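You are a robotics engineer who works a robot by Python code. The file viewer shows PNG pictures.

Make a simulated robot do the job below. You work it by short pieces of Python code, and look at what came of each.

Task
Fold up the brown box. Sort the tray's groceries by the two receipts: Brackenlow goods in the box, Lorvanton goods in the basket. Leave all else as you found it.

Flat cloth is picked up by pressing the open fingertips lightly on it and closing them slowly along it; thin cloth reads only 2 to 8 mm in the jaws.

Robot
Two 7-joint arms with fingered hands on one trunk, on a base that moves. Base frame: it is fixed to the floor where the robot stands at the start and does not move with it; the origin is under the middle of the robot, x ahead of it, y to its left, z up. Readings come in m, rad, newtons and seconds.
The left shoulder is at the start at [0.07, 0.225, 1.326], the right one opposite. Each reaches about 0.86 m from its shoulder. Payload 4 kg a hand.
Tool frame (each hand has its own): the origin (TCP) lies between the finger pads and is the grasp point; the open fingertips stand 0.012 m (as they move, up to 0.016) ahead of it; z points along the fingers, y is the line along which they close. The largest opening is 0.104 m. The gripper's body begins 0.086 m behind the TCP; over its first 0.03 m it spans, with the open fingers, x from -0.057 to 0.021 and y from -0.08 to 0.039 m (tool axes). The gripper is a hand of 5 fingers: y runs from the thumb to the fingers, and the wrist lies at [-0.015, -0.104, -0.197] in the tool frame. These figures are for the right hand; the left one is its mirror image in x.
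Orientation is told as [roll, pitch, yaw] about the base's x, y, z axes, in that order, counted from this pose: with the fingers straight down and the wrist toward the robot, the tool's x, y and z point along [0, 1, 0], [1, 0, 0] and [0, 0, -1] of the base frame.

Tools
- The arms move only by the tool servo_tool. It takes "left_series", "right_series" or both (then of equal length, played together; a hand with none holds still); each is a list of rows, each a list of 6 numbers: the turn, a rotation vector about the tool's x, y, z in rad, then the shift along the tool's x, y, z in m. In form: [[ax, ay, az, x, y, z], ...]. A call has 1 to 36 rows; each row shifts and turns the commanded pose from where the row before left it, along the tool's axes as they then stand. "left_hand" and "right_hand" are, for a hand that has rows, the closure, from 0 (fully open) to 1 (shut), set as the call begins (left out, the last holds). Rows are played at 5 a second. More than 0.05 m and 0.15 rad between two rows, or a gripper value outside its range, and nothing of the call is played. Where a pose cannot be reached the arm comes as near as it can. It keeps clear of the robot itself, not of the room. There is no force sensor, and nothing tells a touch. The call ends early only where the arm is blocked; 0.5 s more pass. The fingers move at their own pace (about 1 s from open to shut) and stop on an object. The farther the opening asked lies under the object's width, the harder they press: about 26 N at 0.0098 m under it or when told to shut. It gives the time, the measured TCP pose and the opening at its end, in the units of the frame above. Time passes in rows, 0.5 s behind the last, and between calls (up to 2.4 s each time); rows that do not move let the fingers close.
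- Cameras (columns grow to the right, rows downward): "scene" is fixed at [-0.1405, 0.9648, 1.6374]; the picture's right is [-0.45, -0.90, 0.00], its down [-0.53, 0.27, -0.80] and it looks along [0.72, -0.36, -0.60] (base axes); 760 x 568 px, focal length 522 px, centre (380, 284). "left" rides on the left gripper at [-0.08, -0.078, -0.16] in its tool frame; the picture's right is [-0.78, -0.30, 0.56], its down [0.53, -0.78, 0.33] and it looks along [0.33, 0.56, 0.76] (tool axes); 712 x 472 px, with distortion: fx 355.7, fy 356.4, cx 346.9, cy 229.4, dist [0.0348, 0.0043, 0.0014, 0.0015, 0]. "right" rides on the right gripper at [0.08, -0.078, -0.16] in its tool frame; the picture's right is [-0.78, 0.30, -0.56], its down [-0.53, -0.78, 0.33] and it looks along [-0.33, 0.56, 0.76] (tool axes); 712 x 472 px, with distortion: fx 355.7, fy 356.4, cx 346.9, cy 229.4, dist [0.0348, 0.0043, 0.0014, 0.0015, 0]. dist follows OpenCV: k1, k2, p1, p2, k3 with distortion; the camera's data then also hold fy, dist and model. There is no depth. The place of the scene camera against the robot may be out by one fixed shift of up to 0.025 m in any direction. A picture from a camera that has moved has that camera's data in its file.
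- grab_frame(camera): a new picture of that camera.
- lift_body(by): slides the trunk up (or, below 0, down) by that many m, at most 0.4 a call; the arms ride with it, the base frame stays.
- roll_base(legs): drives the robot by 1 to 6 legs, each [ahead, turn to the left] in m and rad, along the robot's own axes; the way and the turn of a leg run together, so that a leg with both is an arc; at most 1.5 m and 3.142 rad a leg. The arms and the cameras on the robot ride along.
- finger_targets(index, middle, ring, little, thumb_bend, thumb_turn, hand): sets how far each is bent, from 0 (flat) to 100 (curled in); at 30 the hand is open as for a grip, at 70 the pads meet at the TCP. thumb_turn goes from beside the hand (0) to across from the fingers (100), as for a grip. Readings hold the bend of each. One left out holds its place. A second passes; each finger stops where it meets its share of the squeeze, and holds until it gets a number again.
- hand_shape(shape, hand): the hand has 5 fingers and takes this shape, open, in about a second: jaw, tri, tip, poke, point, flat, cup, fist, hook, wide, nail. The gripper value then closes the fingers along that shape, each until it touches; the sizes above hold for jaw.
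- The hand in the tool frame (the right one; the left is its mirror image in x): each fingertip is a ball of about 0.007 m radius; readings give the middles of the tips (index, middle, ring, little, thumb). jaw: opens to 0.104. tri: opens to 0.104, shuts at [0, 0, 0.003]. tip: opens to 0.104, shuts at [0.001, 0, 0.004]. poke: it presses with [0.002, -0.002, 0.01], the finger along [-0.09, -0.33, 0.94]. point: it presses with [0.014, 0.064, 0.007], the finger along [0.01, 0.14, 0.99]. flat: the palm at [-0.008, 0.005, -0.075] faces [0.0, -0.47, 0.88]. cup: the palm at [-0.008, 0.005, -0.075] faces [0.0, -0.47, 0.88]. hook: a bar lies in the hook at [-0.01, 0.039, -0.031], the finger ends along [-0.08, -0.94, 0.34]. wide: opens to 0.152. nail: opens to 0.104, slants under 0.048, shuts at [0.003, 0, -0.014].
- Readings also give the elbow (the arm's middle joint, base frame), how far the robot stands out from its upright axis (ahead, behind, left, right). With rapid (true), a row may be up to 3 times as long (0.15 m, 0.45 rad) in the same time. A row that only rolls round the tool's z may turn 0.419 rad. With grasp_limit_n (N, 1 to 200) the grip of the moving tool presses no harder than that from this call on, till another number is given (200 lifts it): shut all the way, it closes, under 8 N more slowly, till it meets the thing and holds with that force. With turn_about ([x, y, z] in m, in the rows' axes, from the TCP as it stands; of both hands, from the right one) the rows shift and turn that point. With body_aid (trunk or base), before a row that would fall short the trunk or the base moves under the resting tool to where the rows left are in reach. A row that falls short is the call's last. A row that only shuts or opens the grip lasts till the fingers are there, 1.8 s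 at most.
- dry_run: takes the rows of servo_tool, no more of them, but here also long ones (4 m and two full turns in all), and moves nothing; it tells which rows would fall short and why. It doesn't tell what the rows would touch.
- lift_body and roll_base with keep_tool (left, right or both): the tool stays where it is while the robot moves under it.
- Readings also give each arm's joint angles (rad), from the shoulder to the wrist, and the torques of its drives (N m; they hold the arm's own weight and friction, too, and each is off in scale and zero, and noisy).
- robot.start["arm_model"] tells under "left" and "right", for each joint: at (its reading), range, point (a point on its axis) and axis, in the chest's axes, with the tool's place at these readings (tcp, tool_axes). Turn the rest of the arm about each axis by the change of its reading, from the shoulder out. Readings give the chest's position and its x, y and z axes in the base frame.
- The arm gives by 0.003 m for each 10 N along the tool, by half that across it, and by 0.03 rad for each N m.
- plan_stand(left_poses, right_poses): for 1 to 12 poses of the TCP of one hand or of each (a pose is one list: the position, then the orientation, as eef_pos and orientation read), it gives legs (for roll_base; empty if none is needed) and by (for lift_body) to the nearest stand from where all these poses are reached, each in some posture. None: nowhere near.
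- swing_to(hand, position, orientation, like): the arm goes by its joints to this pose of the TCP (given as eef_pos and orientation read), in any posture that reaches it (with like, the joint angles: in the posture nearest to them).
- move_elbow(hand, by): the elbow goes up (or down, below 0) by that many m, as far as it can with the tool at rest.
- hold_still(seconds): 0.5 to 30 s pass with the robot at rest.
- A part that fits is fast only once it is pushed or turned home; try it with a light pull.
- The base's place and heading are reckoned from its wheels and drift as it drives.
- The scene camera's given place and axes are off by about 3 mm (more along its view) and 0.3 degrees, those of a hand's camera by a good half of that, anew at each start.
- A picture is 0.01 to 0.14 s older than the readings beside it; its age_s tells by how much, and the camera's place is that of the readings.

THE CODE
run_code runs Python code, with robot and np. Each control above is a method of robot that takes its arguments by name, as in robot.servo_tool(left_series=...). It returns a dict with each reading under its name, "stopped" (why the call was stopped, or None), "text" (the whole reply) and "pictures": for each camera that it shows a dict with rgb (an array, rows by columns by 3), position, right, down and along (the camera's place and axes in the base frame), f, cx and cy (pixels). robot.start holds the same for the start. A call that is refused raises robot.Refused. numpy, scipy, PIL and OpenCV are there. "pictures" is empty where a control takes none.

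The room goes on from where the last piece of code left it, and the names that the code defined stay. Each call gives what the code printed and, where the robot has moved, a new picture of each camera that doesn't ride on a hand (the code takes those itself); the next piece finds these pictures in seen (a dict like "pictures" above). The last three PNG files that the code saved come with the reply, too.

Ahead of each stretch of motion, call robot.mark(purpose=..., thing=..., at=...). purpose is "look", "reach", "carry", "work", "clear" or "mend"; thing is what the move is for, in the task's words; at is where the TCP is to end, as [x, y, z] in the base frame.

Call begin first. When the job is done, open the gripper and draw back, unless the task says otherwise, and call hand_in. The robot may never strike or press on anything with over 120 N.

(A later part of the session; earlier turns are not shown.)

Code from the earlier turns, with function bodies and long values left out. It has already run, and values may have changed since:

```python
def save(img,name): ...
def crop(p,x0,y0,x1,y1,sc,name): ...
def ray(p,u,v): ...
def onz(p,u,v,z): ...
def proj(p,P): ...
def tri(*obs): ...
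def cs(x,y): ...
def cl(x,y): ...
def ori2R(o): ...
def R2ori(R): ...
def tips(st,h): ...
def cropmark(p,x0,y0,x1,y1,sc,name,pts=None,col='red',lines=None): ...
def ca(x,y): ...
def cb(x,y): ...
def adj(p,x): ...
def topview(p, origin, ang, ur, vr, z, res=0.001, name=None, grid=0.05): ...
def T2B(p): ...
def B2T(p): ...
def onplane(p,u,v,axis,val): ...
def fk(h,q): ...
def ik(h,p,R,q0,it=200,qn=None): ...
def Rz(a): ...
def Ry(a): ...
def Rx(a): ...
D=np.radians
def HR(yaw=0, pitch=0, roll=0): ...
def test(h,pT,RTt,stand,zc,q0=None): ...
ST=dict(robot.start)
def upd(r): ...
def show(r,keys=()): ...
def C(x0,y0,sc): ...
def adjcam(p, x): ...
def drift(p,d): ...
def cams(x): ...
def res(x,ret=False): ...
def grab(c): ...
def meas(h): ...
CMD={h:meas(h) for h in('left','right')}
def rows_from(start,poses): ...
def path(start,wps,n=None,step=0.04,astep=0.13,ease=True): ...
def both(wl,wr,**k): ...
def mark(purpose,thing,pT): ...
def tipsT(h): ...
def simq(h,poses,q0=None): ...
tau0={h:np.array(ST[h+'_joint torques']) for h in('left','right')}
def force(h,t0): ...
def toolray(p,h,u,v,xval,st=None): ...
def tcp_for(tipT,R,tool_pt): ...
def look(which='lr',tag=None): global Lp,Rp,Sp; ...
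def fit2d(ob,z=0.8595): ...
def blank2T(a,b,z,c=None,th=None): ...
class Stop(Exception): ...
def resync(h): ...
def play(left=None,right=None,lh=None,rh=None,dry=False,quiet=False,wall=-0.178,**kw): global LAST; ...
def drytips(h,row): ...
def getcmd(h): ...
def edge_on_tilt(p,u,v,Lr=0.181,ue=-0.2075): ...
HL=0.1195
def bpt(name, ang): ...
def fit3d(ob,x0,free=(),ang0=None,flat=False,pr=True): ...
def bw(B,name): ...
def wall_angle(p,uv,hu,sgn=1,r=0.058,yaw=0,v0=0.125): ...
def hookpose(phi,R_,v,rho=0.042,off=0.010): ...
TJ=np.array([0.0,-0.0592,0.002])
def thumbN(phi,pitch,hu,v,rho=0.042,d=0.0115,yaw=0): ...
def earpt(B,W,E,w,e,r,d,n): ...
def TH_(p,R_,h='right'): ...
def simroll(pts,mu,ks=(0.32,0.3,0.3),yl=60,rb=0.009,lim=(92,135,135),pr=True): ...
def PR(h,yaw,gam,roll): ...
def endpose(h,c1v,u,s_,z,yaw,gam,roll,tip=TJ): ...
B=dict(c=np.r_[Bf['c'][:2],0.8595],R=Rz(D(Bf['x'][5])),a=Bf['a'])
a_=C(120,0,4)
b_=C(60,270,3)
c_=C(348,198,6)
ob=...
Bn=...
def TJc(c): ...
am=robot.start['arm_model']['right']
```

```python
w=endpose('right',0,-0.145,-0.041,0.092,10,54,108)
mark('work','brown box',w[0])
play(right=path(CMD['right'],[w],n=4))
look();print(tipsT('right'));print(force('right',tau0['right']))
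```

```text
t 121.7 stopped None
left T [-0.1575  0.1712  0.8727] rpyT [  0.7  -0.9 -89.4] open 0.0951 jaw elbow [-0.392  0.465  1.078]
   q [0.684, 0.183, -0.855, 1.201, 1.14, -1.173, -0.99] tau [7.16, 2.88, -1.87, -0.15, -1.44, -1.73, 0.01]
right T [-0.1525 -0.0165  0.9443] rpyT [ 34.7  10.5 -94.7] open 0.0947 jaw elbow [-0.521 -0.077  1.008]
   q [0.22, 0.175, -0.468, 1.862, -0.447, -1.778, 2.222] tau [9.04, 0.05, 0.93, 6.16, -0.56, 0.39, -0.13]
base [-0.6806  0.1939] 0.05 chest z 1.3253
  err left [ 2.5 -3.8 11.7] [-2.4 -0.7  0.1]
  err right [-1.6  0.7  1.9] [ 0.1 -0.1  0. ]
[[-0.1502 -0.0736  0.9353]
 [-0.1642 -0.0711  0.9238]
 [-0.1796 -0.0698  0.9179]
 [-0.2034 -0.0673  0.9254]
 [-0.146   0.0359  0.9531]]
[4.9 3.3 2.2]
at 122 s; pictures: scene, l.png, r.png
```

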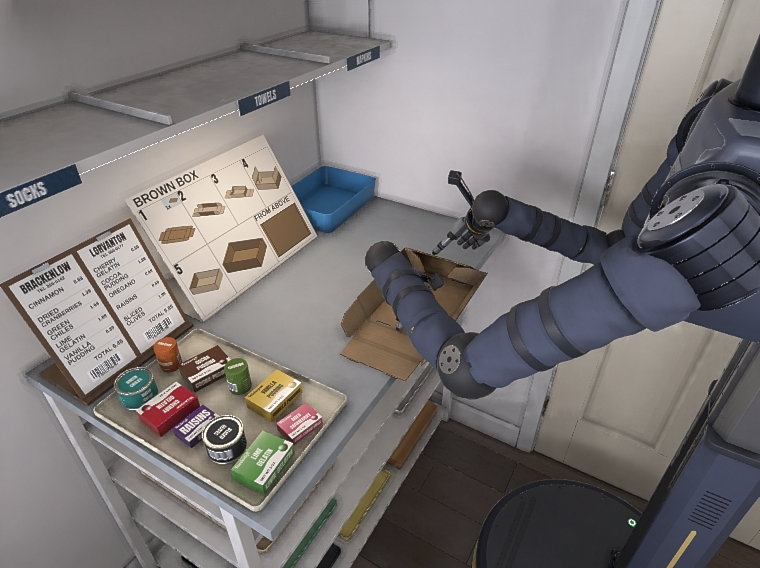

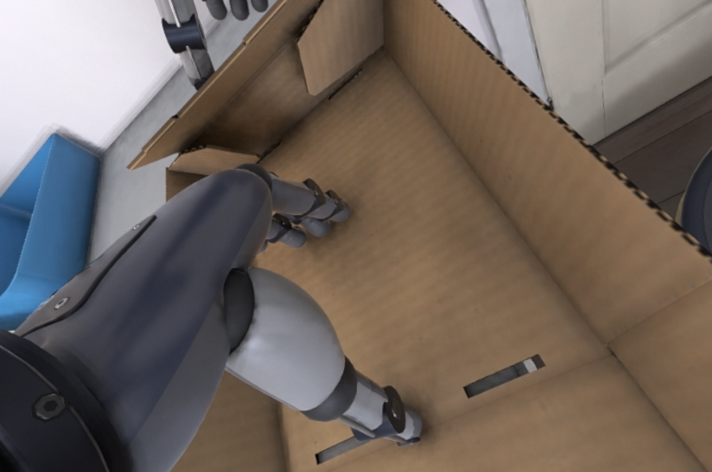

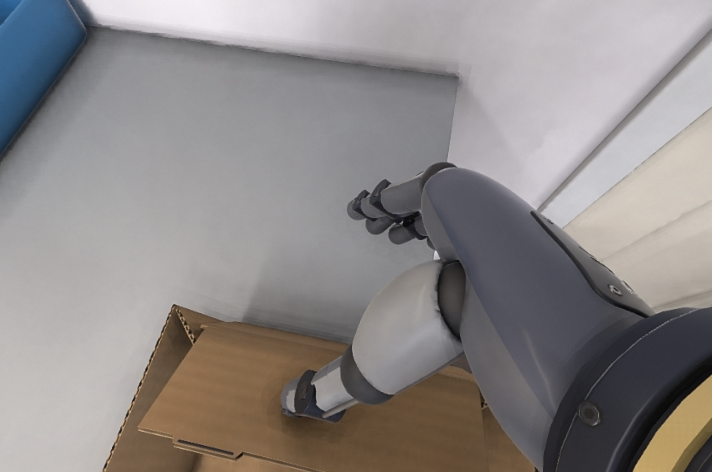

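```python
crop(Lp,120,0,420,230,4,'a.png');crop(Rp,100,280,520,472,3,'b.png')
crop(Sp,348,198,348+180,198+150,6,'c.png');print(ST['right_bend'])
```

```text
[30.0, 30.0, 30.0, 30.0, 38.0, 97.0]
at 122 s; pictures: a.png, b.png, c.png
```

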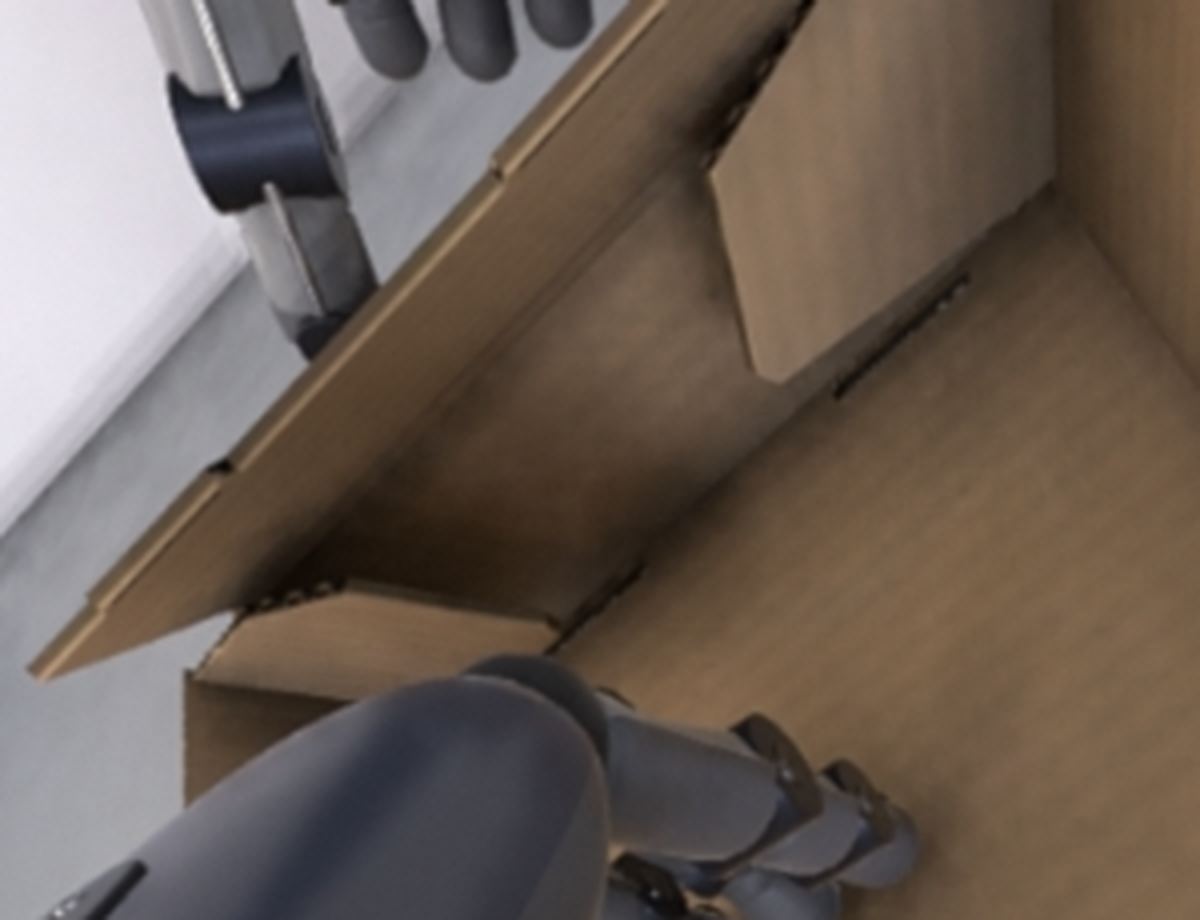

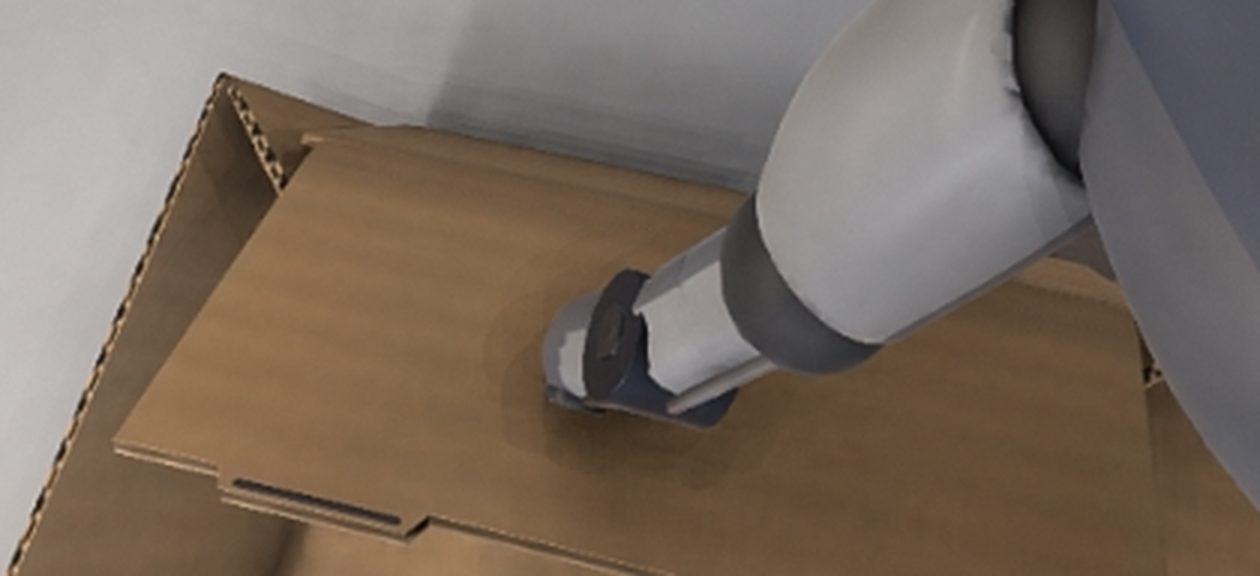

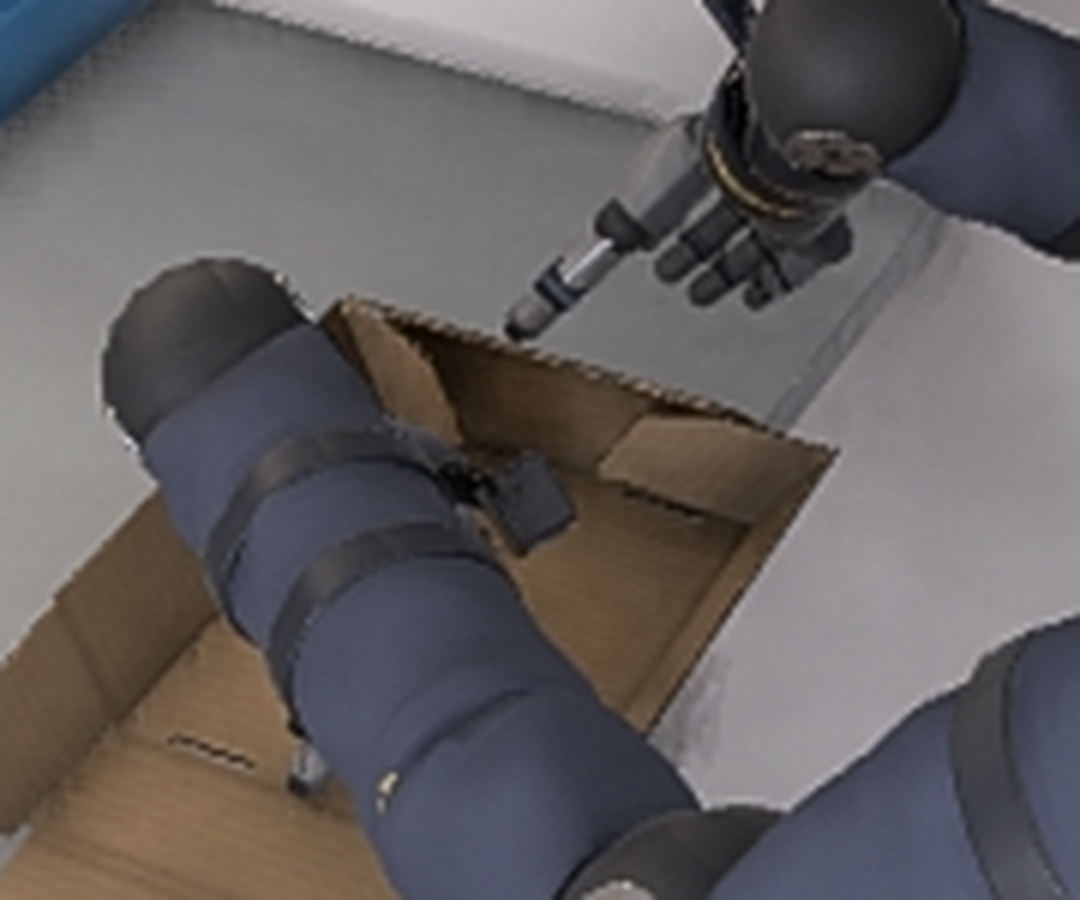

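```python
a_=C(120,0,4);b_=C(100,280,3);c_=C(348,198,6)
ob=[('eFR',Lp,a_(37,673)),('tNR',Lp,a_(712,175)),('bNR',Lp,a_(765,378)),('rootNR',Lp,a_(1052,182)),('tFR',Lp,a_(345,585)),('bFR',Lp,a_(555,624)),('wFR',Lp,a_(188,672)),
('eFR',Rp,b_(115,445)),('wFR',Rp,b_(223,75)),('oFR',Rp,b_(303,138)),('wFR',Sp,c_(345,298)),('wNR',Sp,c_(836,452)),('tNR',Sp,c_(642,416)),('bNR',Sp,c_(600,470)),('rootNL',Lp,(611,349)),('sNL',Lp,(504,376))]
Bn=fit3d(ob,np.r_[Bn['c'],0,0,1],free=('F','N','NR','FR','R','R2','R3'),ang0=dict(F=70,N=65,NR=120,FR=120,R=98,R2=30,R3=20),flat=True)
for k in ['tNR','bNR','cNR','tFR','bFR','cFR','eFR','oFR','eNR','wNR','wFR']: print(k,bw(Bn,k))
def ballrel(Bx,p,E='R'):
    sb=1 if E=='L' else -1
    q=Bx['R'].T@(np.array(p)-Bx['c']);x=np.array([sb*q[1]-HL,q[2]]);a=Bx['a'];t=np.cumsum([D(a[E]),D(a[E+'2']),D(a[E+'3'])])
    f=0.06*np.array([np.cos(t[0]),np.sin(t[0])])+0.008*np.array([np.cos(t[1]),np.sin(t[1])]);T_=np.array([np.cos(t[2]),np.sin(t[2])])
    print('a',round(q[0],4),'s,z',x,'fold',f,'psi',np.degrees(t[2]).round(1),'d',((x-f)@T_).round(4),'off',((x-f)@np.array([T_[1],-T_[0]])).round(4))
ballrel(Bn,tipsT('right')[4])
```

```text
c [-0.1564  0.1191  0.8598] rpy [-0.   0.2  0.8] {'F': 62.8, 'N': 61.0, 'NR': 120.2, 'FR': 125.5, 'R': 101.2, 'R2': 12.5, 'R3': 33.8} res px [2.8 2.2 2.3 4.4 4.2 2.6 0.4 1.5 3.1 1.3 1.3 0.8 0.3 1.1 1.5 1.9]
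tNR [-0.1981  0.0401  0.9257]
bNR [-0.1831  0.0403  0.8986]
cNR [-0.2241  0.0272  0.9285]
tFR [-0.111   0.0472  0.9224]
bFR [-0.1253  0.047   0.8948]
cFR [-0.0858  0.033   0.9263]
eFR [-0.0799  0.0619  0.9553]
oFR [-0.0718  0.0123  0.9185]
eNR [-0.2308  0.0599  0.9558]
wNR [-0.2658  0.0002  0.911 ]
wFR [-0.0452  0.0031  0.9111]
a 0.009 s,z [-0.0362  0.0932] fold [-0.0148  0.0662] psi 147.6 d 0.0325 off 0.0113
at 122 s; pictures: none, as the robot has not moved
```

```python
B=Bn
IDX=np.array([0.006,0.059,0.003])
R0=HR(0,0,0);print(R0)
def fpull(u,z,v=0.062,R=HR(0,5,0)): return tcp_for((u,v,0.8595+z),R,IDX),R
w1=endpose('right',0,-0.145,-0.01,0.108,12,56,106)
w2=endpose('right',0,-0.145,0.03,0.122,18,60,102)
w3=(np.array([-0.115,-0.04,1.005]),HR(-45,10,0))
w4=fpull(-0.028,0.085);w5=fpull(-0.030,0.046);w6=fpull(-0.069,0.046)
ps=path(CMD['right'],[w1,w2,w3,w4,w5],step=0.035)
o=simq('right',ps);print(len(ps));
for p,x in zip(ps,o): print(p[0].round(3),'thumb',(p[0]+p[1]@TJ).round(3),'idx',(p[0]+p[1]@IDX).round(3),'cam',(p[0]+p[1]@np.array([0.08,-0.078,-0.16])).round(3),'elb',x[2].round(3),round(x[1],4))
play(right=ps,dry=True)
```

```text
[[ 0.  1.  0.]
 [ 1.  0.  0.]
 [ 0.  0. -1.]]
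18
[-0.15  -0.033  0.952] thumb [-0.145  0.025  0.96 ] idx [-0.146 -0.092  0.943] cam [-0.17   0.015  1.14 ] elb [-0.522 -0.092  1.014] 0.0
[-0.145 -0.064  0.966] thumb [-0.145 -0.005  0.973] idx [-0.137 -0.123  0.959] cam [-0.163 -0.012  1.153] elb [-0.519 -0.12   1.022] 0.0
[-0.138 -0.089  0.977] thumb [-0.145 -0.03   0.981] idx [-0.124 -0.146  0.971] cam [-0.155 -0.031  1.163] elb [-0.515 -0.146  1.032] 0.0
[-0.134 -0.087  0.984] thumb [-0.146 -0.029  0.984] idx [-0.115 -0.143  0.981] cam [-0.147 -0.018  1.166] elb [-0.503 -0.153  1.039] 0.0
[-0.13  -0.083  0.989] thumb [-0.147 -0.026  0.987] idx [-0.106 -0.137  0.99 ] cam [-0.141 -0.003  1.167] elb [-0.491 -0.158  1.047] 0.0
[-0.127 -0.076  0.995] thumb [-0.149 -0.022  0.989] idx [-0.098 -0.128  0.997] cam [-0.137  0.015  1.167] elb [-0.479 -0.161  1.054] 0.0
[-0.124 -0.068  0.999] thumb [-0.152 -0.016  0.991] idx [-0.091 -0.117  1.003] cam [-0.134  0.034  1.165] elb [-0.467 -0.162  1.06 ] 0.0
[-0.121 -0.059  1.002] thumb [-0.154 -0.01   0.993] idx [-0.083 -0.104  1.008] cam [-0.133  0.054  1.161] elb [-0.455 -0.162  1.067] 0.0
[-0.118 -0.049  1.004] thumb [-0.155 -0.004  0.993] idx [-0.076 -0.09   1.011] cam [-0.132  0.074  1.156] elb [-0.443 -0.16   1.073] 0.0
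[-0.115 -0.039  1.005] thumb [-0.156  0.001  0.993] idx [-0.068 -0.076  1.012] cam [-0.133  0.091  1.149] elb [-0.434 -0.158  1.079] 0.0
[-0.11  -0.025  1.003] thumb [-0.156  0.01   0.991] idx [-0.06  -0.056  1.009] cam [-0.143  0.101  1.148] elb [-0.434 -0.162  1.081] 0.0
[-0.104 -0.007  0.997] thumb [-0.155  0.023  0.987] idx [-0.05  -0.031  1.003] cam [-0.15   0.114  1.143] elb [-0.433 -0.162  1.082] 0.0
[-0.099  0.014  0.988] thumb [-0.152  0.037  0.979] idx [-0.042 -0.004  0.993] cam [-0.157  0.127  1.136] elb [-0.431 -0.16   1.082] 0.0
[-0.093  0.033  0.977] thumb [-0.149  0.049  0.968] idx [-0.035  0.022  0.981] cam [-0.163  0.138  1.126] elb [-0.43  -0.159  1.083] 0.0
[-0.089  0.048  0.963] thumb [-0.147  0.057  0.955] idx [-0.03   0.045  0.966] cam [-0.17   0.143  1.114] elb [-0.43  -0.161  1.084] 0.0
[-0.087  0.056  0.947] thumb [-0.146  0.058  0.94 ] idx [-0.028  0.06   0.949] cam [-0.177  0.139  1.099] elb [-0.432 -0.166  1.085] 0.0
[-0.088  0.056  0.921] thumb [-0.147  0.056  0.914] idx [-0.029  0.062  0.923] cam [-0.18   0.136  1.073] elb [-0.438 -0.167  1.081] 0.0
[-0.089  0.056  0.903] thumb [-0.148  0.056  0.896] idx [-0.03   0.062  0.906] cam [-0.181  0.136  1.056] elb [-0.443 -0.165  1.076] 0.0
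every row is in reach
right fingertips at the last pose, as now bent (base frame): [[0.804, 0.466, 0.906], [0.814, 0.452, 0.905], [0.823, 0.437, 0.909], [0.828, 0.423, 0.928], [0.713, 0.401, 0.897]]
at 124 s; pictures: scene
```

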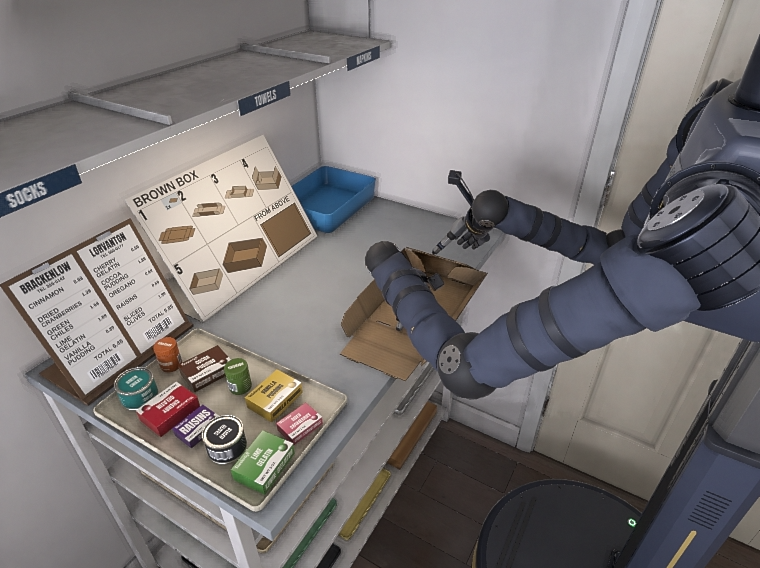

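```python
w1=endpose('right',0,-0.145,-0.01,0.110,12,56,106)
w2=endpose('right',0,-0.145,0.032,0.137,18,60,102)
w3=(np.array([-0.115,-0.04,1.018]),HR(-45,10,0))
mark('mend','brown box',w5[0])
play(right=path(CMD['right'],[w1,w2,w3,w4,w5],step=0.035))
look();print(tipsT('right'))
```

```text
t 127.9 stopped None
left T [-0.1576  0.1712  0.8726] rpyT [  0.7  -1.  -89.3] open 0.0951 jaw elbow [-0.393  0.466  1.08 ]
   q [0.684, 0.183, -0.855, 1.201, 1.141, -1.171, -0.993] tau [7.61, 2.92, -1.07, -0.72, -1.63, -1.62, 0.02]
right T [-0.0898  0.0571  0.9044] rpyT [-0.2 -5.4 -0. ] open 0.0992 jaw elbow [-0.443 -0.165  1.073]
   q [0.55, 0.463, -0.852, 1.618, 0.166, -1.147, 0.859] tau [13.81, 2.01, 5.09, 6.01, -0.76, 0.49, 0.02]
base [-0.6806  0.1939] 0.05 chest z 1.3258
  err left [ 2.4 -3.8 11.6] [-2.5 -0.8  0.2]
  err right [-0.8  1.1  1.1] [-0.2 -0.4 -0. ]
[[-0.0324  0.0636  0.9071]
 [-0.0315  0.0454  0.9058]
 [-0.0309  0.0294  0.9099]
 [-0.0346  0.0139  0.9293]
 [-0.1483  0.0571  0.8971]]
at 128 s; pictures: scene, l.png, r.png
```

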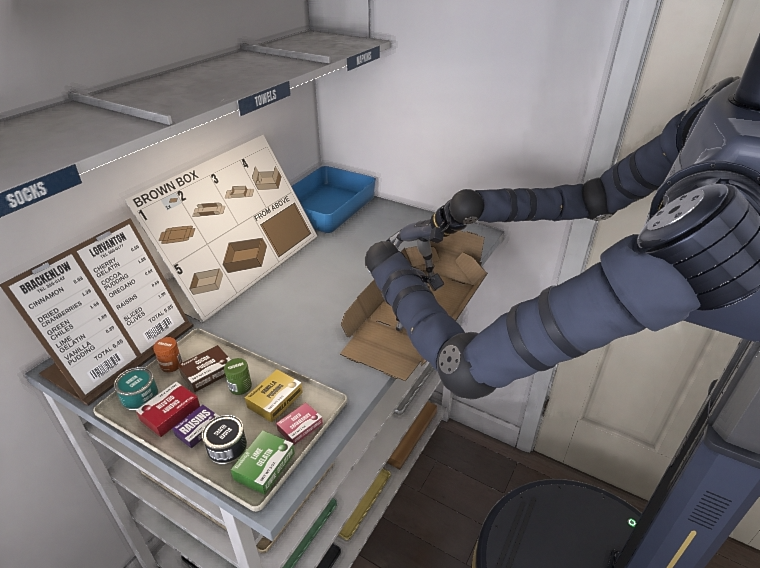

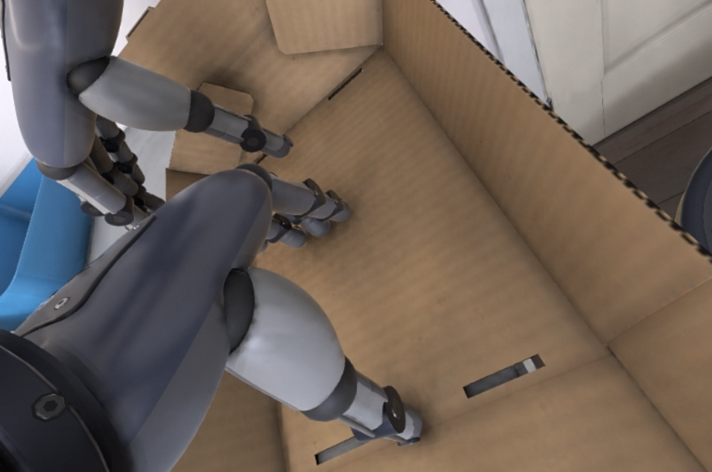

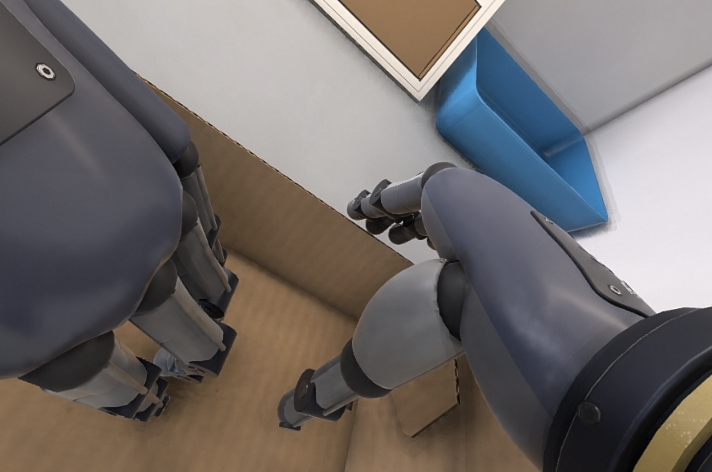

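```python
w6=fpull(-0.072,0.047)
mark('work','brown box',w6[0])
play(right=path(CMD['right'],[fpull(-0.05,0.047),w6],n=3))
look();print(tipsT('right'));print(force('right',tau0['right']))
```

```text
Traceback (most recent call last):
  File "code106", line 3, in <module>
    play(right=path(CMD['right'],[fpull(-0.05,0.047),w6],n=3))
    ~~~~^^^^^^^^^^^^^^^^^^^^^^^^^^^^^^^^^^^^^^^^^^^^^^^^^^^^^^
  File "code38", line 12, in play
    if vmin<min(wall,B2T(ST['right_elbow'])[1]-0.003): raise Stop('right elbow would reach v=%.3f'%vmin)
                                                       ^^^^^^^^^^^^^^^^^^^^^^^^^^^^^^^^^^^^^^^^^^^^^^^^^
Stop: right elbow would reach v=-0.181
at 128 s; pictures: none, as the robot has not moved
```

```python
play(right=path(CMD['right'],[fpull(-0.05,0.047),w6],n=3),wall=-0.188)
look();print(tipsT('right'));print(force('right',tau0['right']))
```

```text
t 131.0 stopped None
left T [-0.1571  0.1714  0.8726] rpyT [  0.6  -1.1 -89.5] open 0.0951 jaw elbow [-0.393  0.466  1.08 ]
   q [0.684, 0.183, -0.853, 1.201, 1.143, -1.173, -0.993] tau [6.73, 3.59, -1.21, -0.61, -1.63, -1.38, -0.02]
right T [-0.1286  0.0568  0.9069] rpyT [ 0.2 -5.4 -0.2] open 0.0993 jaw elbow [-0.467 -0.181  1.069]
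   q [0.464, 0.515, -0.843, 1.777, 0.122, -1.206, 0.906] tau [7.18, 3.18, 2.2, 5.23, 0.64, -0.61, -0.15]
base [-0.6805  0.1939] 0.05 chest z 1.325
  err left [ 2.9 -3.6 11.6] [-2.6 -0.7 -0. ]
  err right [2.5 0.8 2.6] [ 0.2 -0.4 -0.2]
[[-0.0656  0.0634  0.9116]
 [-0.0703  0.045   0.9083]
 [-0.0695  0.0279  0.9126]
 [-0.0735  0.0133  0.9316]
 [-0.187   0.057   0.8995]]
[-0.3  2.5 -1.2]
at 131 s; pictures: scene, l.png, r.png
```

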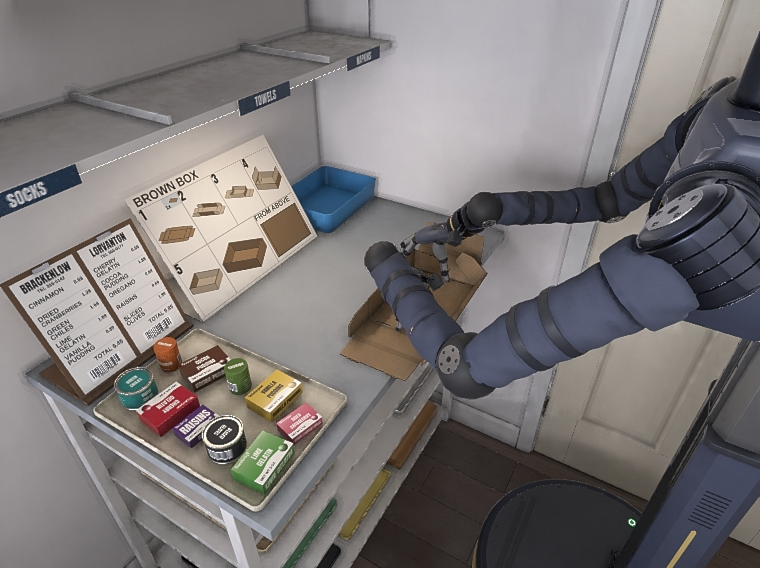

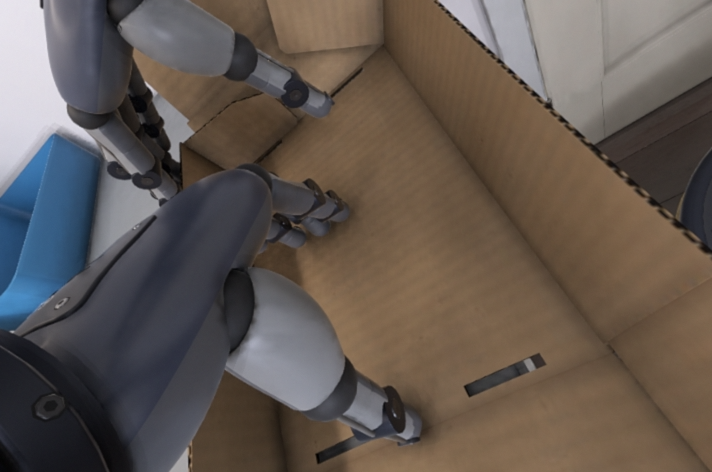

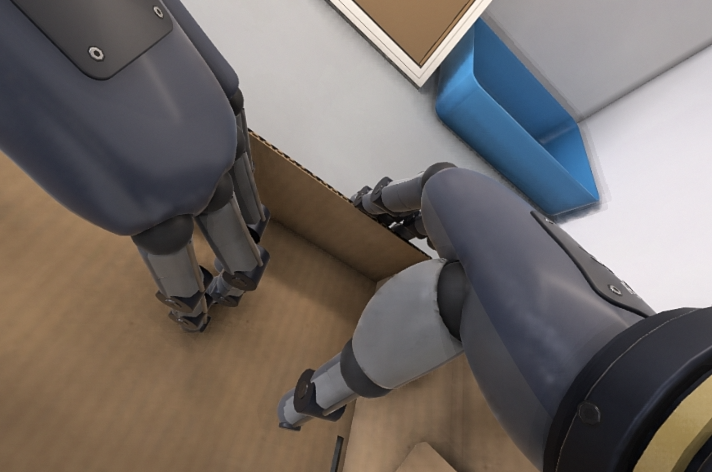

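```python
def EP(h,c1v,u,s_,z,gam,phi,yaw,c):
    sg=-1 if h=='right' else 1
    R_=Rz(D(-sg*yaw))@Rx(D(-sg*phi))@PR(h,0,gam,90)
    return tcp_for((u,c1v+sg*s_,0.8595+z),R_,TJc(c)),R_
print(EP('right',0,-0.15,0,0.07,54,20,0,0.5)[1].round(2));print(EP('left',0,-0.15,0,0.07,54,20,0,0.5)[1].round(2))
for gam,phi,yaw in[(54,10,0),(54,0,0),(54,10,-15),(65,10,-10),(54,20,-20)]:
    a1=fpull(-0.052,0.05);a2=fpull(-0.045,0.10,v=0.055);a3=(np.array([-0.125,-0.06,1.01]),HR(-55,15,0))
    a4=EP('right',0,-0.15,0.098,0.125,gam,phi,yaw,0.5);a5=EP('right',0,-0.15,0.102,0.075,gam,phi,yaw,0.5)
    a6=EP('right',0,-0.15,0.01,0.11,54,18,-8,0.5);a7=EP('right',0,-0.15,-0.048,0.073,54,20,0,0.5);a8=EP('right',0,-0.15,-0.019,0.03,56,-3,0,0.88)
    ps=path(CMD['right'],[a1,a2,a3,a4,a5,a6,a7,a8]);o=simq('right',ps)
    print(gam,phi,yaw,[round(float(x[2][1]),3) for x in o],max(x[1] for x in o).round(4),np.abs([x[0][5] for x in o]).max().round(2),np.abs([x[0][6] for x in o]).max().round(2))
```

```text
[[ 0.81  0.    0.59]
 [-0.2  -0.94  0.28]
 [ 0.55 -0.34 -0.76]]
[[-0.81  0.    0.59]
 [-0.2   0.94 -0.28]
 [-0.55 -0.34 -0.76]]
54 10 0 [-0.173, -0.178, -0.177, -0.172, -0.169, -0.166, -0.163, -0.161, -0.157, -0.152, -0.153, -0.158, -0.163, -0.166, -0.168, -0.168, -0.165, -0.159, -0.156, -0.15, -0.125, -0.092, -0.075, -0.07, -0.069, -0.066, -0.064, -0.064] 0.0 1.95 2.26
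54 0 0 [-0.173, -0.179, -0.176, -0.172, -0.168, -0.165, -0.162, -0.159, -0.155, -0.15, -0.157, -0.163, -0.168, -0.171, -0.172, -0.169, -0.165, -0.162, -0.142, -0.109, -0.086, -0.076, -0.076, -0.072, -0.07, -0.069] 0.0 1.96 2.28
54 10 -15 [-0.173, -0.179, -0.177, -0.172, -0.169, -0.167, -0.164, -0.161, -0.157, -0.152, -0.151, -0.153, -0.153, -0.153, -0.151, -0.149, -0.144, -0.138, -0.13, -0.126, -0.125, -0.115, -0.095, -0.081, -0.074, -0.073, -0.07, -0.067, -0.067] 0.0 1.96 2.27
65 10 -10 [-0.173, -0.178, -0.177, -0.172, -0.169, -0.166, -0.164, -0.161, -0.157, -0.152, -0.15, -0.151, -0.152, -0.151, -0.149, -0.146, -0.14, -0.133, -0.13, -0.127, -0.111, -0.087, -0.072, -0.067, -0.066, -0.063, -0.061, -0.061] 0.0002 1.99 2.25
54 20 -20 [-0.173, -0.179, -0.177, -0.173, -0.169, -0.167, -0.165, -0.162, -0.158, -0.151, -0.151, -0.151, -0.15, -0.149, -0.146, -0.142, -0.137, -0.13, -0.122, -0.113, -0.107, -0.107, -0.104, -0.089, -0.077, -0.069, -0.069, -0.066, -0.064, -0.064] 0.0 1.97 2.31
at 131 s; pictures: none, as the robot has not moved
```

```python
a4=EP('right',0,-0.15,0.098,0.125,54,10,-8,0.5)
mark('reach','brown box',a4[0])
play(right=path(CMD['right'],[fpull(-0.055,0.05),fpull(-0.047,0.10,v=0.055),(np.array([-0.125,-0.06,1.005]),HR(-55,15,0)),a4]),wall=-0.185)
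look()
```

```text
t 135.3 stopped None
left T [-0.1576  0.1713  0.8727] rpyT [  0.7  -1.  -89.3] open 0.0951 jaw elbow [-0.393  0.466  1.08 ]
   q [0.684, 0.183, -0.853, 1.199, 1.141, -1.171, -0.993] tau [7.75, 3.04, -1.65, -0.22, -1.58, -1.58, 0.06]
right T [-0.1594 -0.1306  0.9841] rpyT [ 35.9  10.3 -97.9] open 0.0992 jaw elbow [-0.539 -0.141  1.024]
   q [0.178, 0.36, -0.244, 1.995, -0.286, -1.778, 2.121] tau [9.13, 4.0, 2.76, 6.27, -0.72, 0.27, -0.04]
base [-0.6806  0.1939] 0.05 chest z 1.3266
  err left [ 2.4 -3.7 11.7] [-2.5 -0.8  0.2]
  err right [-0.9  0.9  0.3] [0.3 0.  0.1]
at 135 s; pictures: scene, l.png, r.png
```

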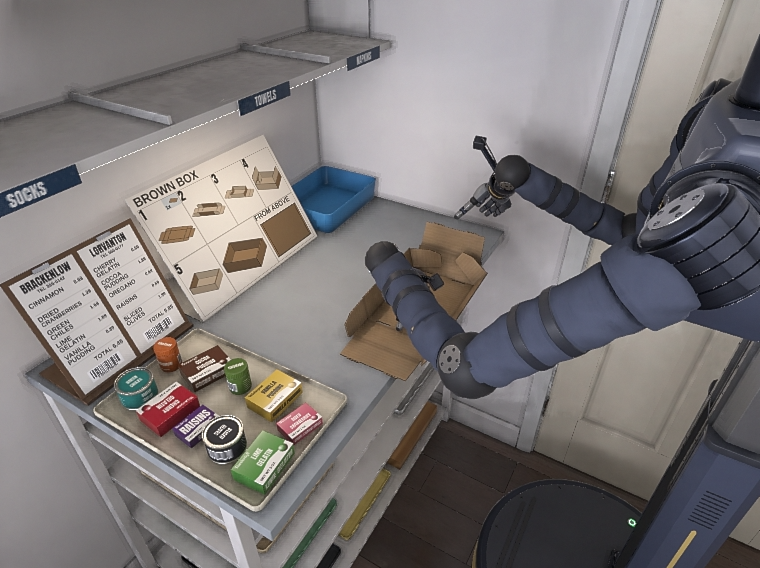

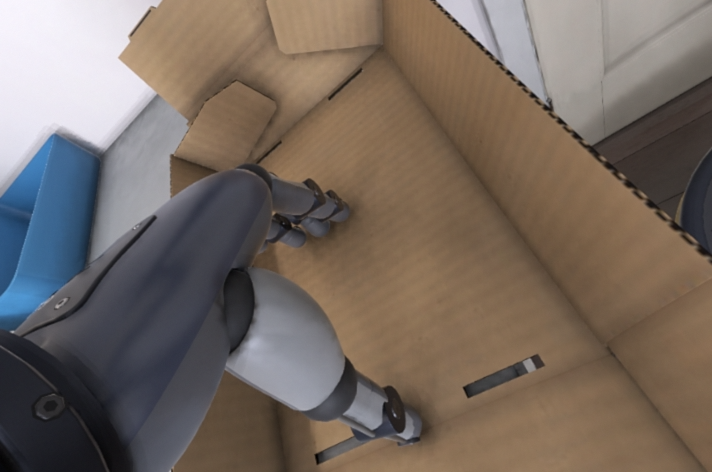

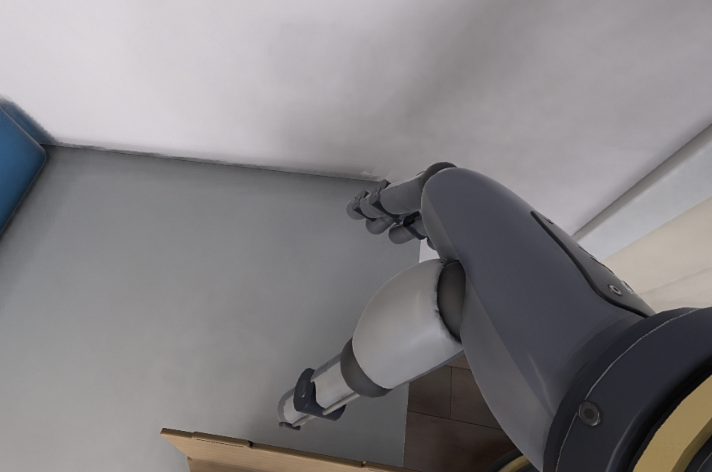

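```python
crop(Lp,110,0,410,230,4,'a.png');crop(Sp,330,205,500,385,6,'c.png')
```

```text
at 135 s; pictures: a.png, c.png
```

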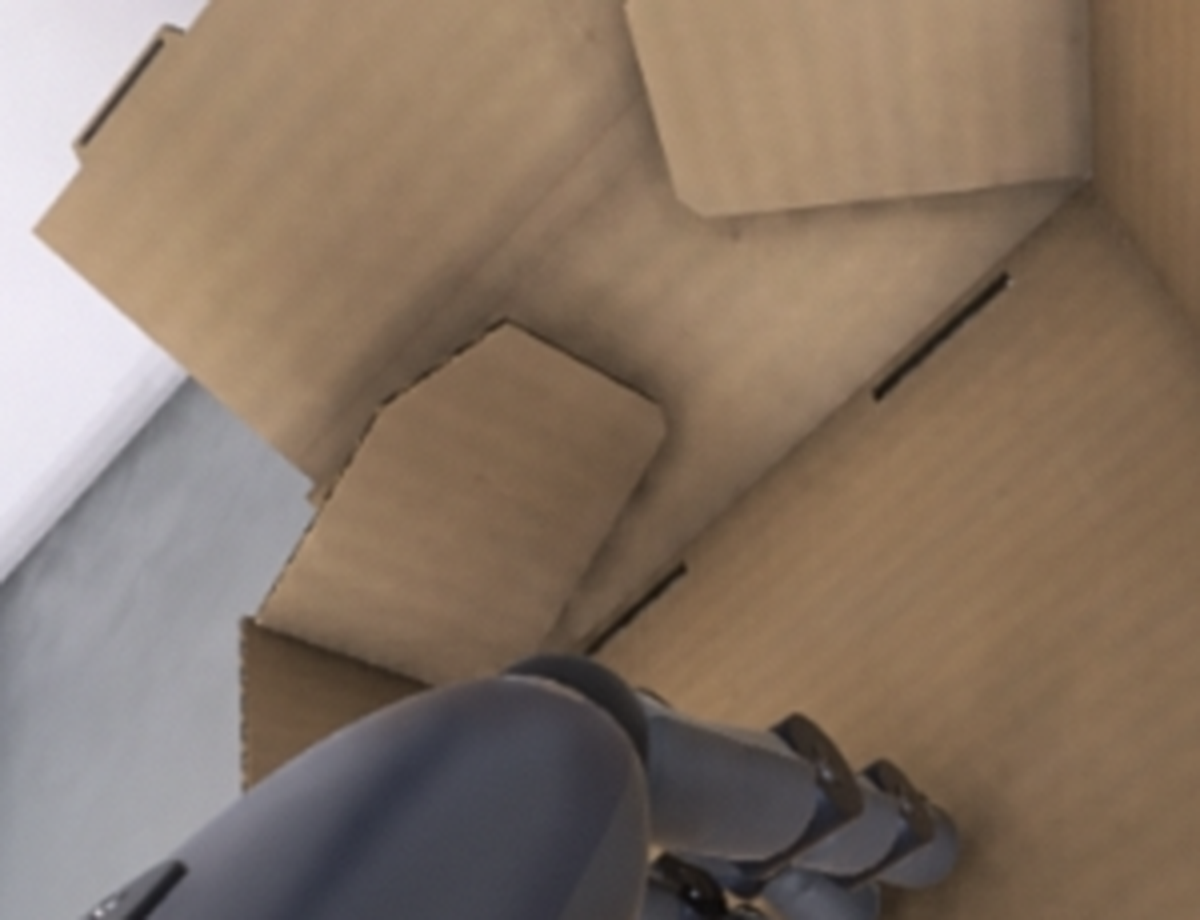

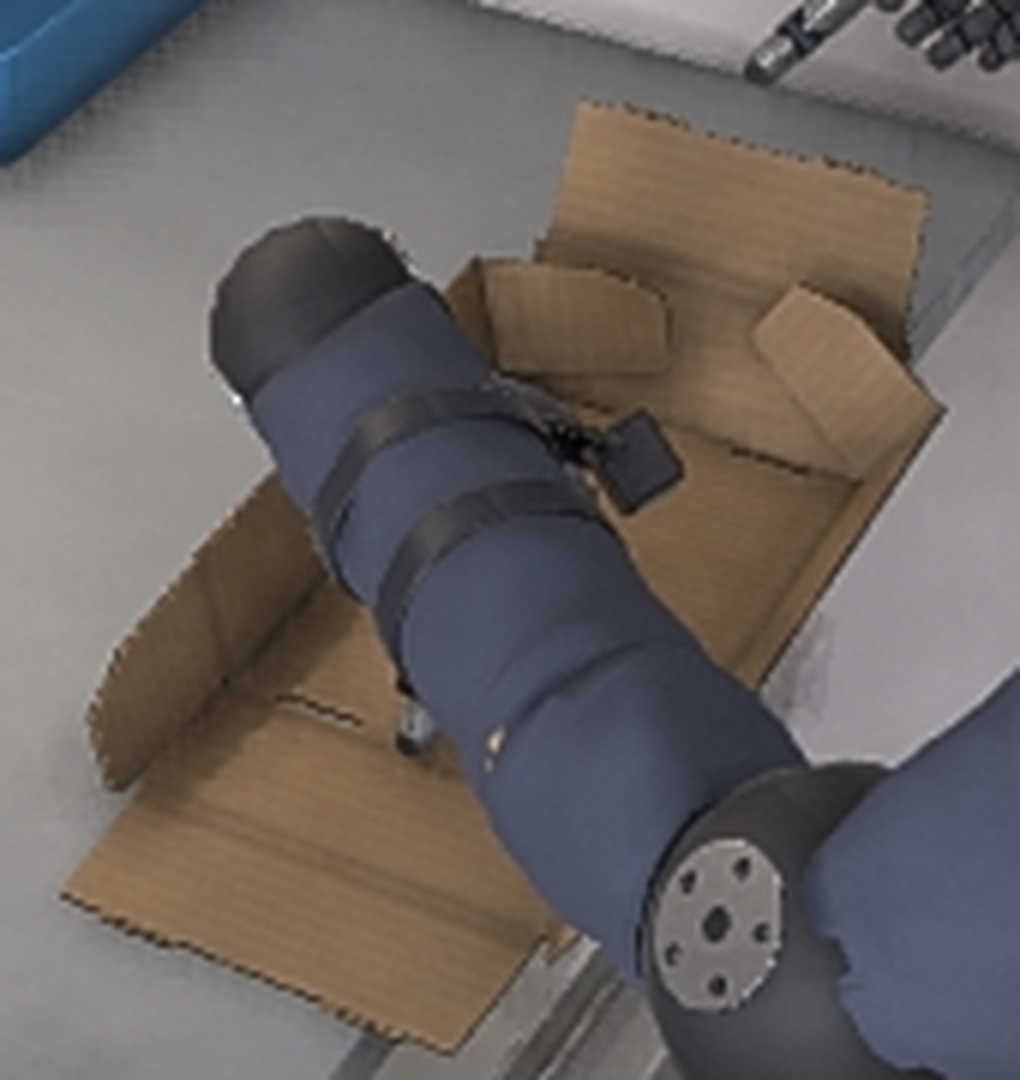

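```python
a_=C(110,0,4);c_=C(330,205,6)
ob=[('eFR',Lp,a_(35,232)),('oFR',Lp,a_(307,497)),('tNR',Lp,a_(627,5)),('bNR',Lp,a_(690,212)),('rootNR',Lp,a_(1090,180)),('tFR',Lp,a_(505,320)),('cFR',Lp,a_(380,408)),('bFR',Lp,a_(665,412)),('wFR',Lp,a_(246,620)),
('eFR',Rp,(162,431)),('wFR',Sp,c_(478,260)),('wNR',Sp,c_(945,410)),('tNR',Sp,c_(798,285)),('bNR',Sp,c_(752,332)),('eFR',Sp,c_(582,103)),('eNR',Sp,c_(925,197)),('tFR',Sp,c_(667,300)),('eFL',Sp,c_(62,895)),('eNL',Sp,c_(455,1052)),('tFL',Sp,c_(90,715)),('wFL',Sp,c_(200,555)),('rootNL',Lp,(611,349)),('sNL',Lp,(504,376))]
Bn=fit3d(ob,np.r_[Bn['c'],0,0,1],free=('F','N','NR','FR','R','R2','R3','L','FL'),ang0=dict(F=70,N=65,NR=80,FR=80,R=45,R2=3,R3=3),flat=True)
for k in ['tNR','cNR','tFR','cFR','eFR','oFR','eNR','wNR','wFR','wNL','rootNL','rootNR']: print(k,bw(Bn,k))
```

```text
c [-0.1564  0.119   0.8611] rpy [-0.1 -0.1  1. ] {'F': 78.4, 'N': 58.7, 'NR': 77.3, 'FR': 80.4, 'R': 55.6, 'R2': -23.6, 'R3': 45.2, 'L': 2.2, 'FL': 2.1} res px [1.7 0.6 3.1 3.5 3.3 3.4 0.6 2.7 0.6 1.6 1.7 1.2 0.7 0.3 1.  1.  1.1 2.4 2.4 2.2 2.7 2.6 1.4]
tNR [-0.1922 -0.0161  0.933 ]
cNR [-0.2209 -0.0111  0.9331]
tFR [-0.1382 -0.011   0.9139]
cFR [-0.1112 -0.0063  0.9237]
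eFR [-0.0779 -0.0518  0.9688]
oFR [-0.0706 -0.0327  0.9109]
eNR [-0.2288 -0.0546  0.9686]
wNR [-0.2674 -0.0004  0.9107]
wFR [-0.0596  0.0034  0.9182]
wNL [-0.2717  0.2345  0.9103]
rootNL [-0.2425  0.235   0.8607]
rootNR [-0.2382  0.      0.8612]
at 135 s; pictures: none, as the robot has not moved
```

```python
B=Bn;B['c'][2]=0.8595
MIDL=np.array([0.011,0.059,0.004])
def Nhold(yaw,z,u=-0.174,v=0.135):
    R_=HR(yaw,0,0);p=tcp_for((u,v,0),R_,MIDL);p[2]=z;return p,R_
l1=(np.array([-0.165,0.172,0.925]),HR(-84,0,0));l2=(np.array([-0.205,0.165,0.95]),HR(-48,0,0));l3=Nhold(-20,0.935);l4=Nhold(-18,0.885);l5=Nhold(-18,0.862)
pl=path(CMD['left'],[l1,l2,l3,l4,l5],step=0.035)
for p in pl: print(p[0].round(3),'thumb',(p[0]+p[1]@TJ).round(3))
r5=EP('right',0,-0.15,0.08,0.095,54,10,-8,0.5)
pr=path(CMD['right'],[r5],n=5)
pr=[CMD['right']]*(len(pl)-len(pr))+pr
print(play(left=pl,right=pr,dry=True)['text'][:50])
o=simq('left',pl+[Nhold(-36,0.862),Nhold(-54,0.862)]);print(o[-3],o[-1])
```

```text
[-0.161  0.174  0.884] thumb [-0.163  0.233  0.883]
[-0.164  0.173  0.919] thumb [-0.169  0.232  0.917]
[-0.168  0.171  0.931] thumb [-0.179  0.229  0.929]
[-0.175  0.17   0.939] thumb [-0.193  0.226  0.937]
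[-0.184  0.169  0.944] thumb [-0.209  0.222  0.942]
[-0.193  0.168  0.948] thumb [-0.225  0.218  0.946]
[-0.202  0.166  0.95 ] thumb [-0.24   0.212  0.948]
[-0.21   0.163  0.95 ] thumb [-0.253  0.204  0.948]
[-0.22   0.157  0.947] thumb [-0.267  0.192  0.945]
[-0.228  0.15   0.943] thumb [-0.28   0.179  0.941]
[-0.233  0.146  0.937] thumb [-0.288  0.168  0.935]
[-0.233  0.143  0.916] thumb [-0.289  0.163  0.914]
[-0.234  0.143  0.877] thumb [-0.29   0.161  0.875]
[-0.234  0.143  0.862] thumb [-0.29   0.161  0.86 ]
every row is in reach
left fingertips at the last pose, as now bent (base frame): [[0.65, 0.434, 0.859], [0.646, 0.45, 0.858], [0.641, 0.466, 0.862], [0.635, 0.48, 0.881], [0.533, 0.409, 0.861]]
right fingertips at the last pose, as now bent (base frame): [[0.822, 0.2, 0.945], [0.81, 0.195, 0.935], [0.795, 0.189, 0.928], [0.773, 0.18, 0.935], [0.769, 0.303, 0.964]]
every row is in reach
left fingertips at the last 
(array([ 0.2786,  0.1025, -0.9222,  1.6979, -0.1001, -1.2638,  0.6667]), np.float64(1.0031438787829141e-06), array([-0.5088,  0.4379,  1.0131]), array([-0.3282,  0.1893,  1.0593])) (array([ 0.4903,  0.3542, -1.0018,  1.6595,  0.5831, -0.9958,  0.0272]), np.float64(1.82095993501865e-05), array([-0.4528,  0.5184,  1.0539]), array([-0.2669,  0.2696,  1.0593]))
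at 137 s; pictures: scene
```

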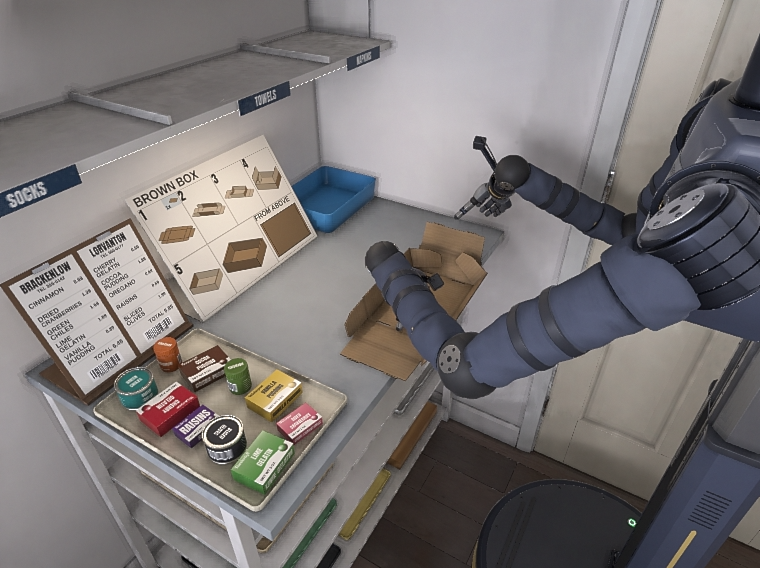

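```python
pl=pl[:-2]+[Nhold(-18,0.888),Nhold(-18,0.872),l5]
pr=[CMD['right']]*(len(pl)-5)+path(CMD['right'],[r5],n=5)
mark('reach','brown box',l5[0])
play(left=pl,right=pr,rh=0.5)
look();print(tipsT('left'),tipsT('right'));print(force('left',tau0['left']))
```

```text
t 140.8 stopped None
left T [-0.2313  0.1418  0.8716] rpyT [  0.1  -1.9 -18. ] open 0.0943 jaw elbow [-0.512  0.435  1.012]
   q [0.269, 0.101, -0.918, 1.726, -0.129, -1.262, 0.667] tau [3.94, -0.67, 0.01, 0.26, 0.77, -1.06, 0.04]
right T [-0.1608 -0.1132  0.9545] rpyT [ 35.8  10.  -97.9] open 0.0516 jaw elbow [-0.545 -0.132  1.02 ]
   q [0.152, 0.333, -0.3, 1.941, -0.33, -1.724, 2.185] tau [9.15, 3.17, 2.61, 5.99, -0.84, 0.41, -0.04]
base [-0.6806  0.1939] 0.05 chest z 1.3274
  err left [ 2.2 -1.   9.6] [-0.5 -1.9 -0. ]
  err right [-2.2  0.3  0.7] [0.1 0.2 0.2]
[[-0.1771  0.1176  0.8706]
 [-0.1714  0.1348  0.8704]
 [-0.1672  0.1506  0.8737]
 [-0.1646  0.1657  0.8935]
 [-0.2878  0.1597  0.8687]] [[-0.1583 -0.1464  0.949 ]
 [-0.1714 -0.1426  0.9392]
 [-0.186  -0.1411  0.9332]
 [-0.206  -0.139   0.9341]
 [-0.1542 -0.0791  0.9577]]
[ -2.1  -0.7 -15.2]
at 141 s; pictures: scene, l.png, r.png
```

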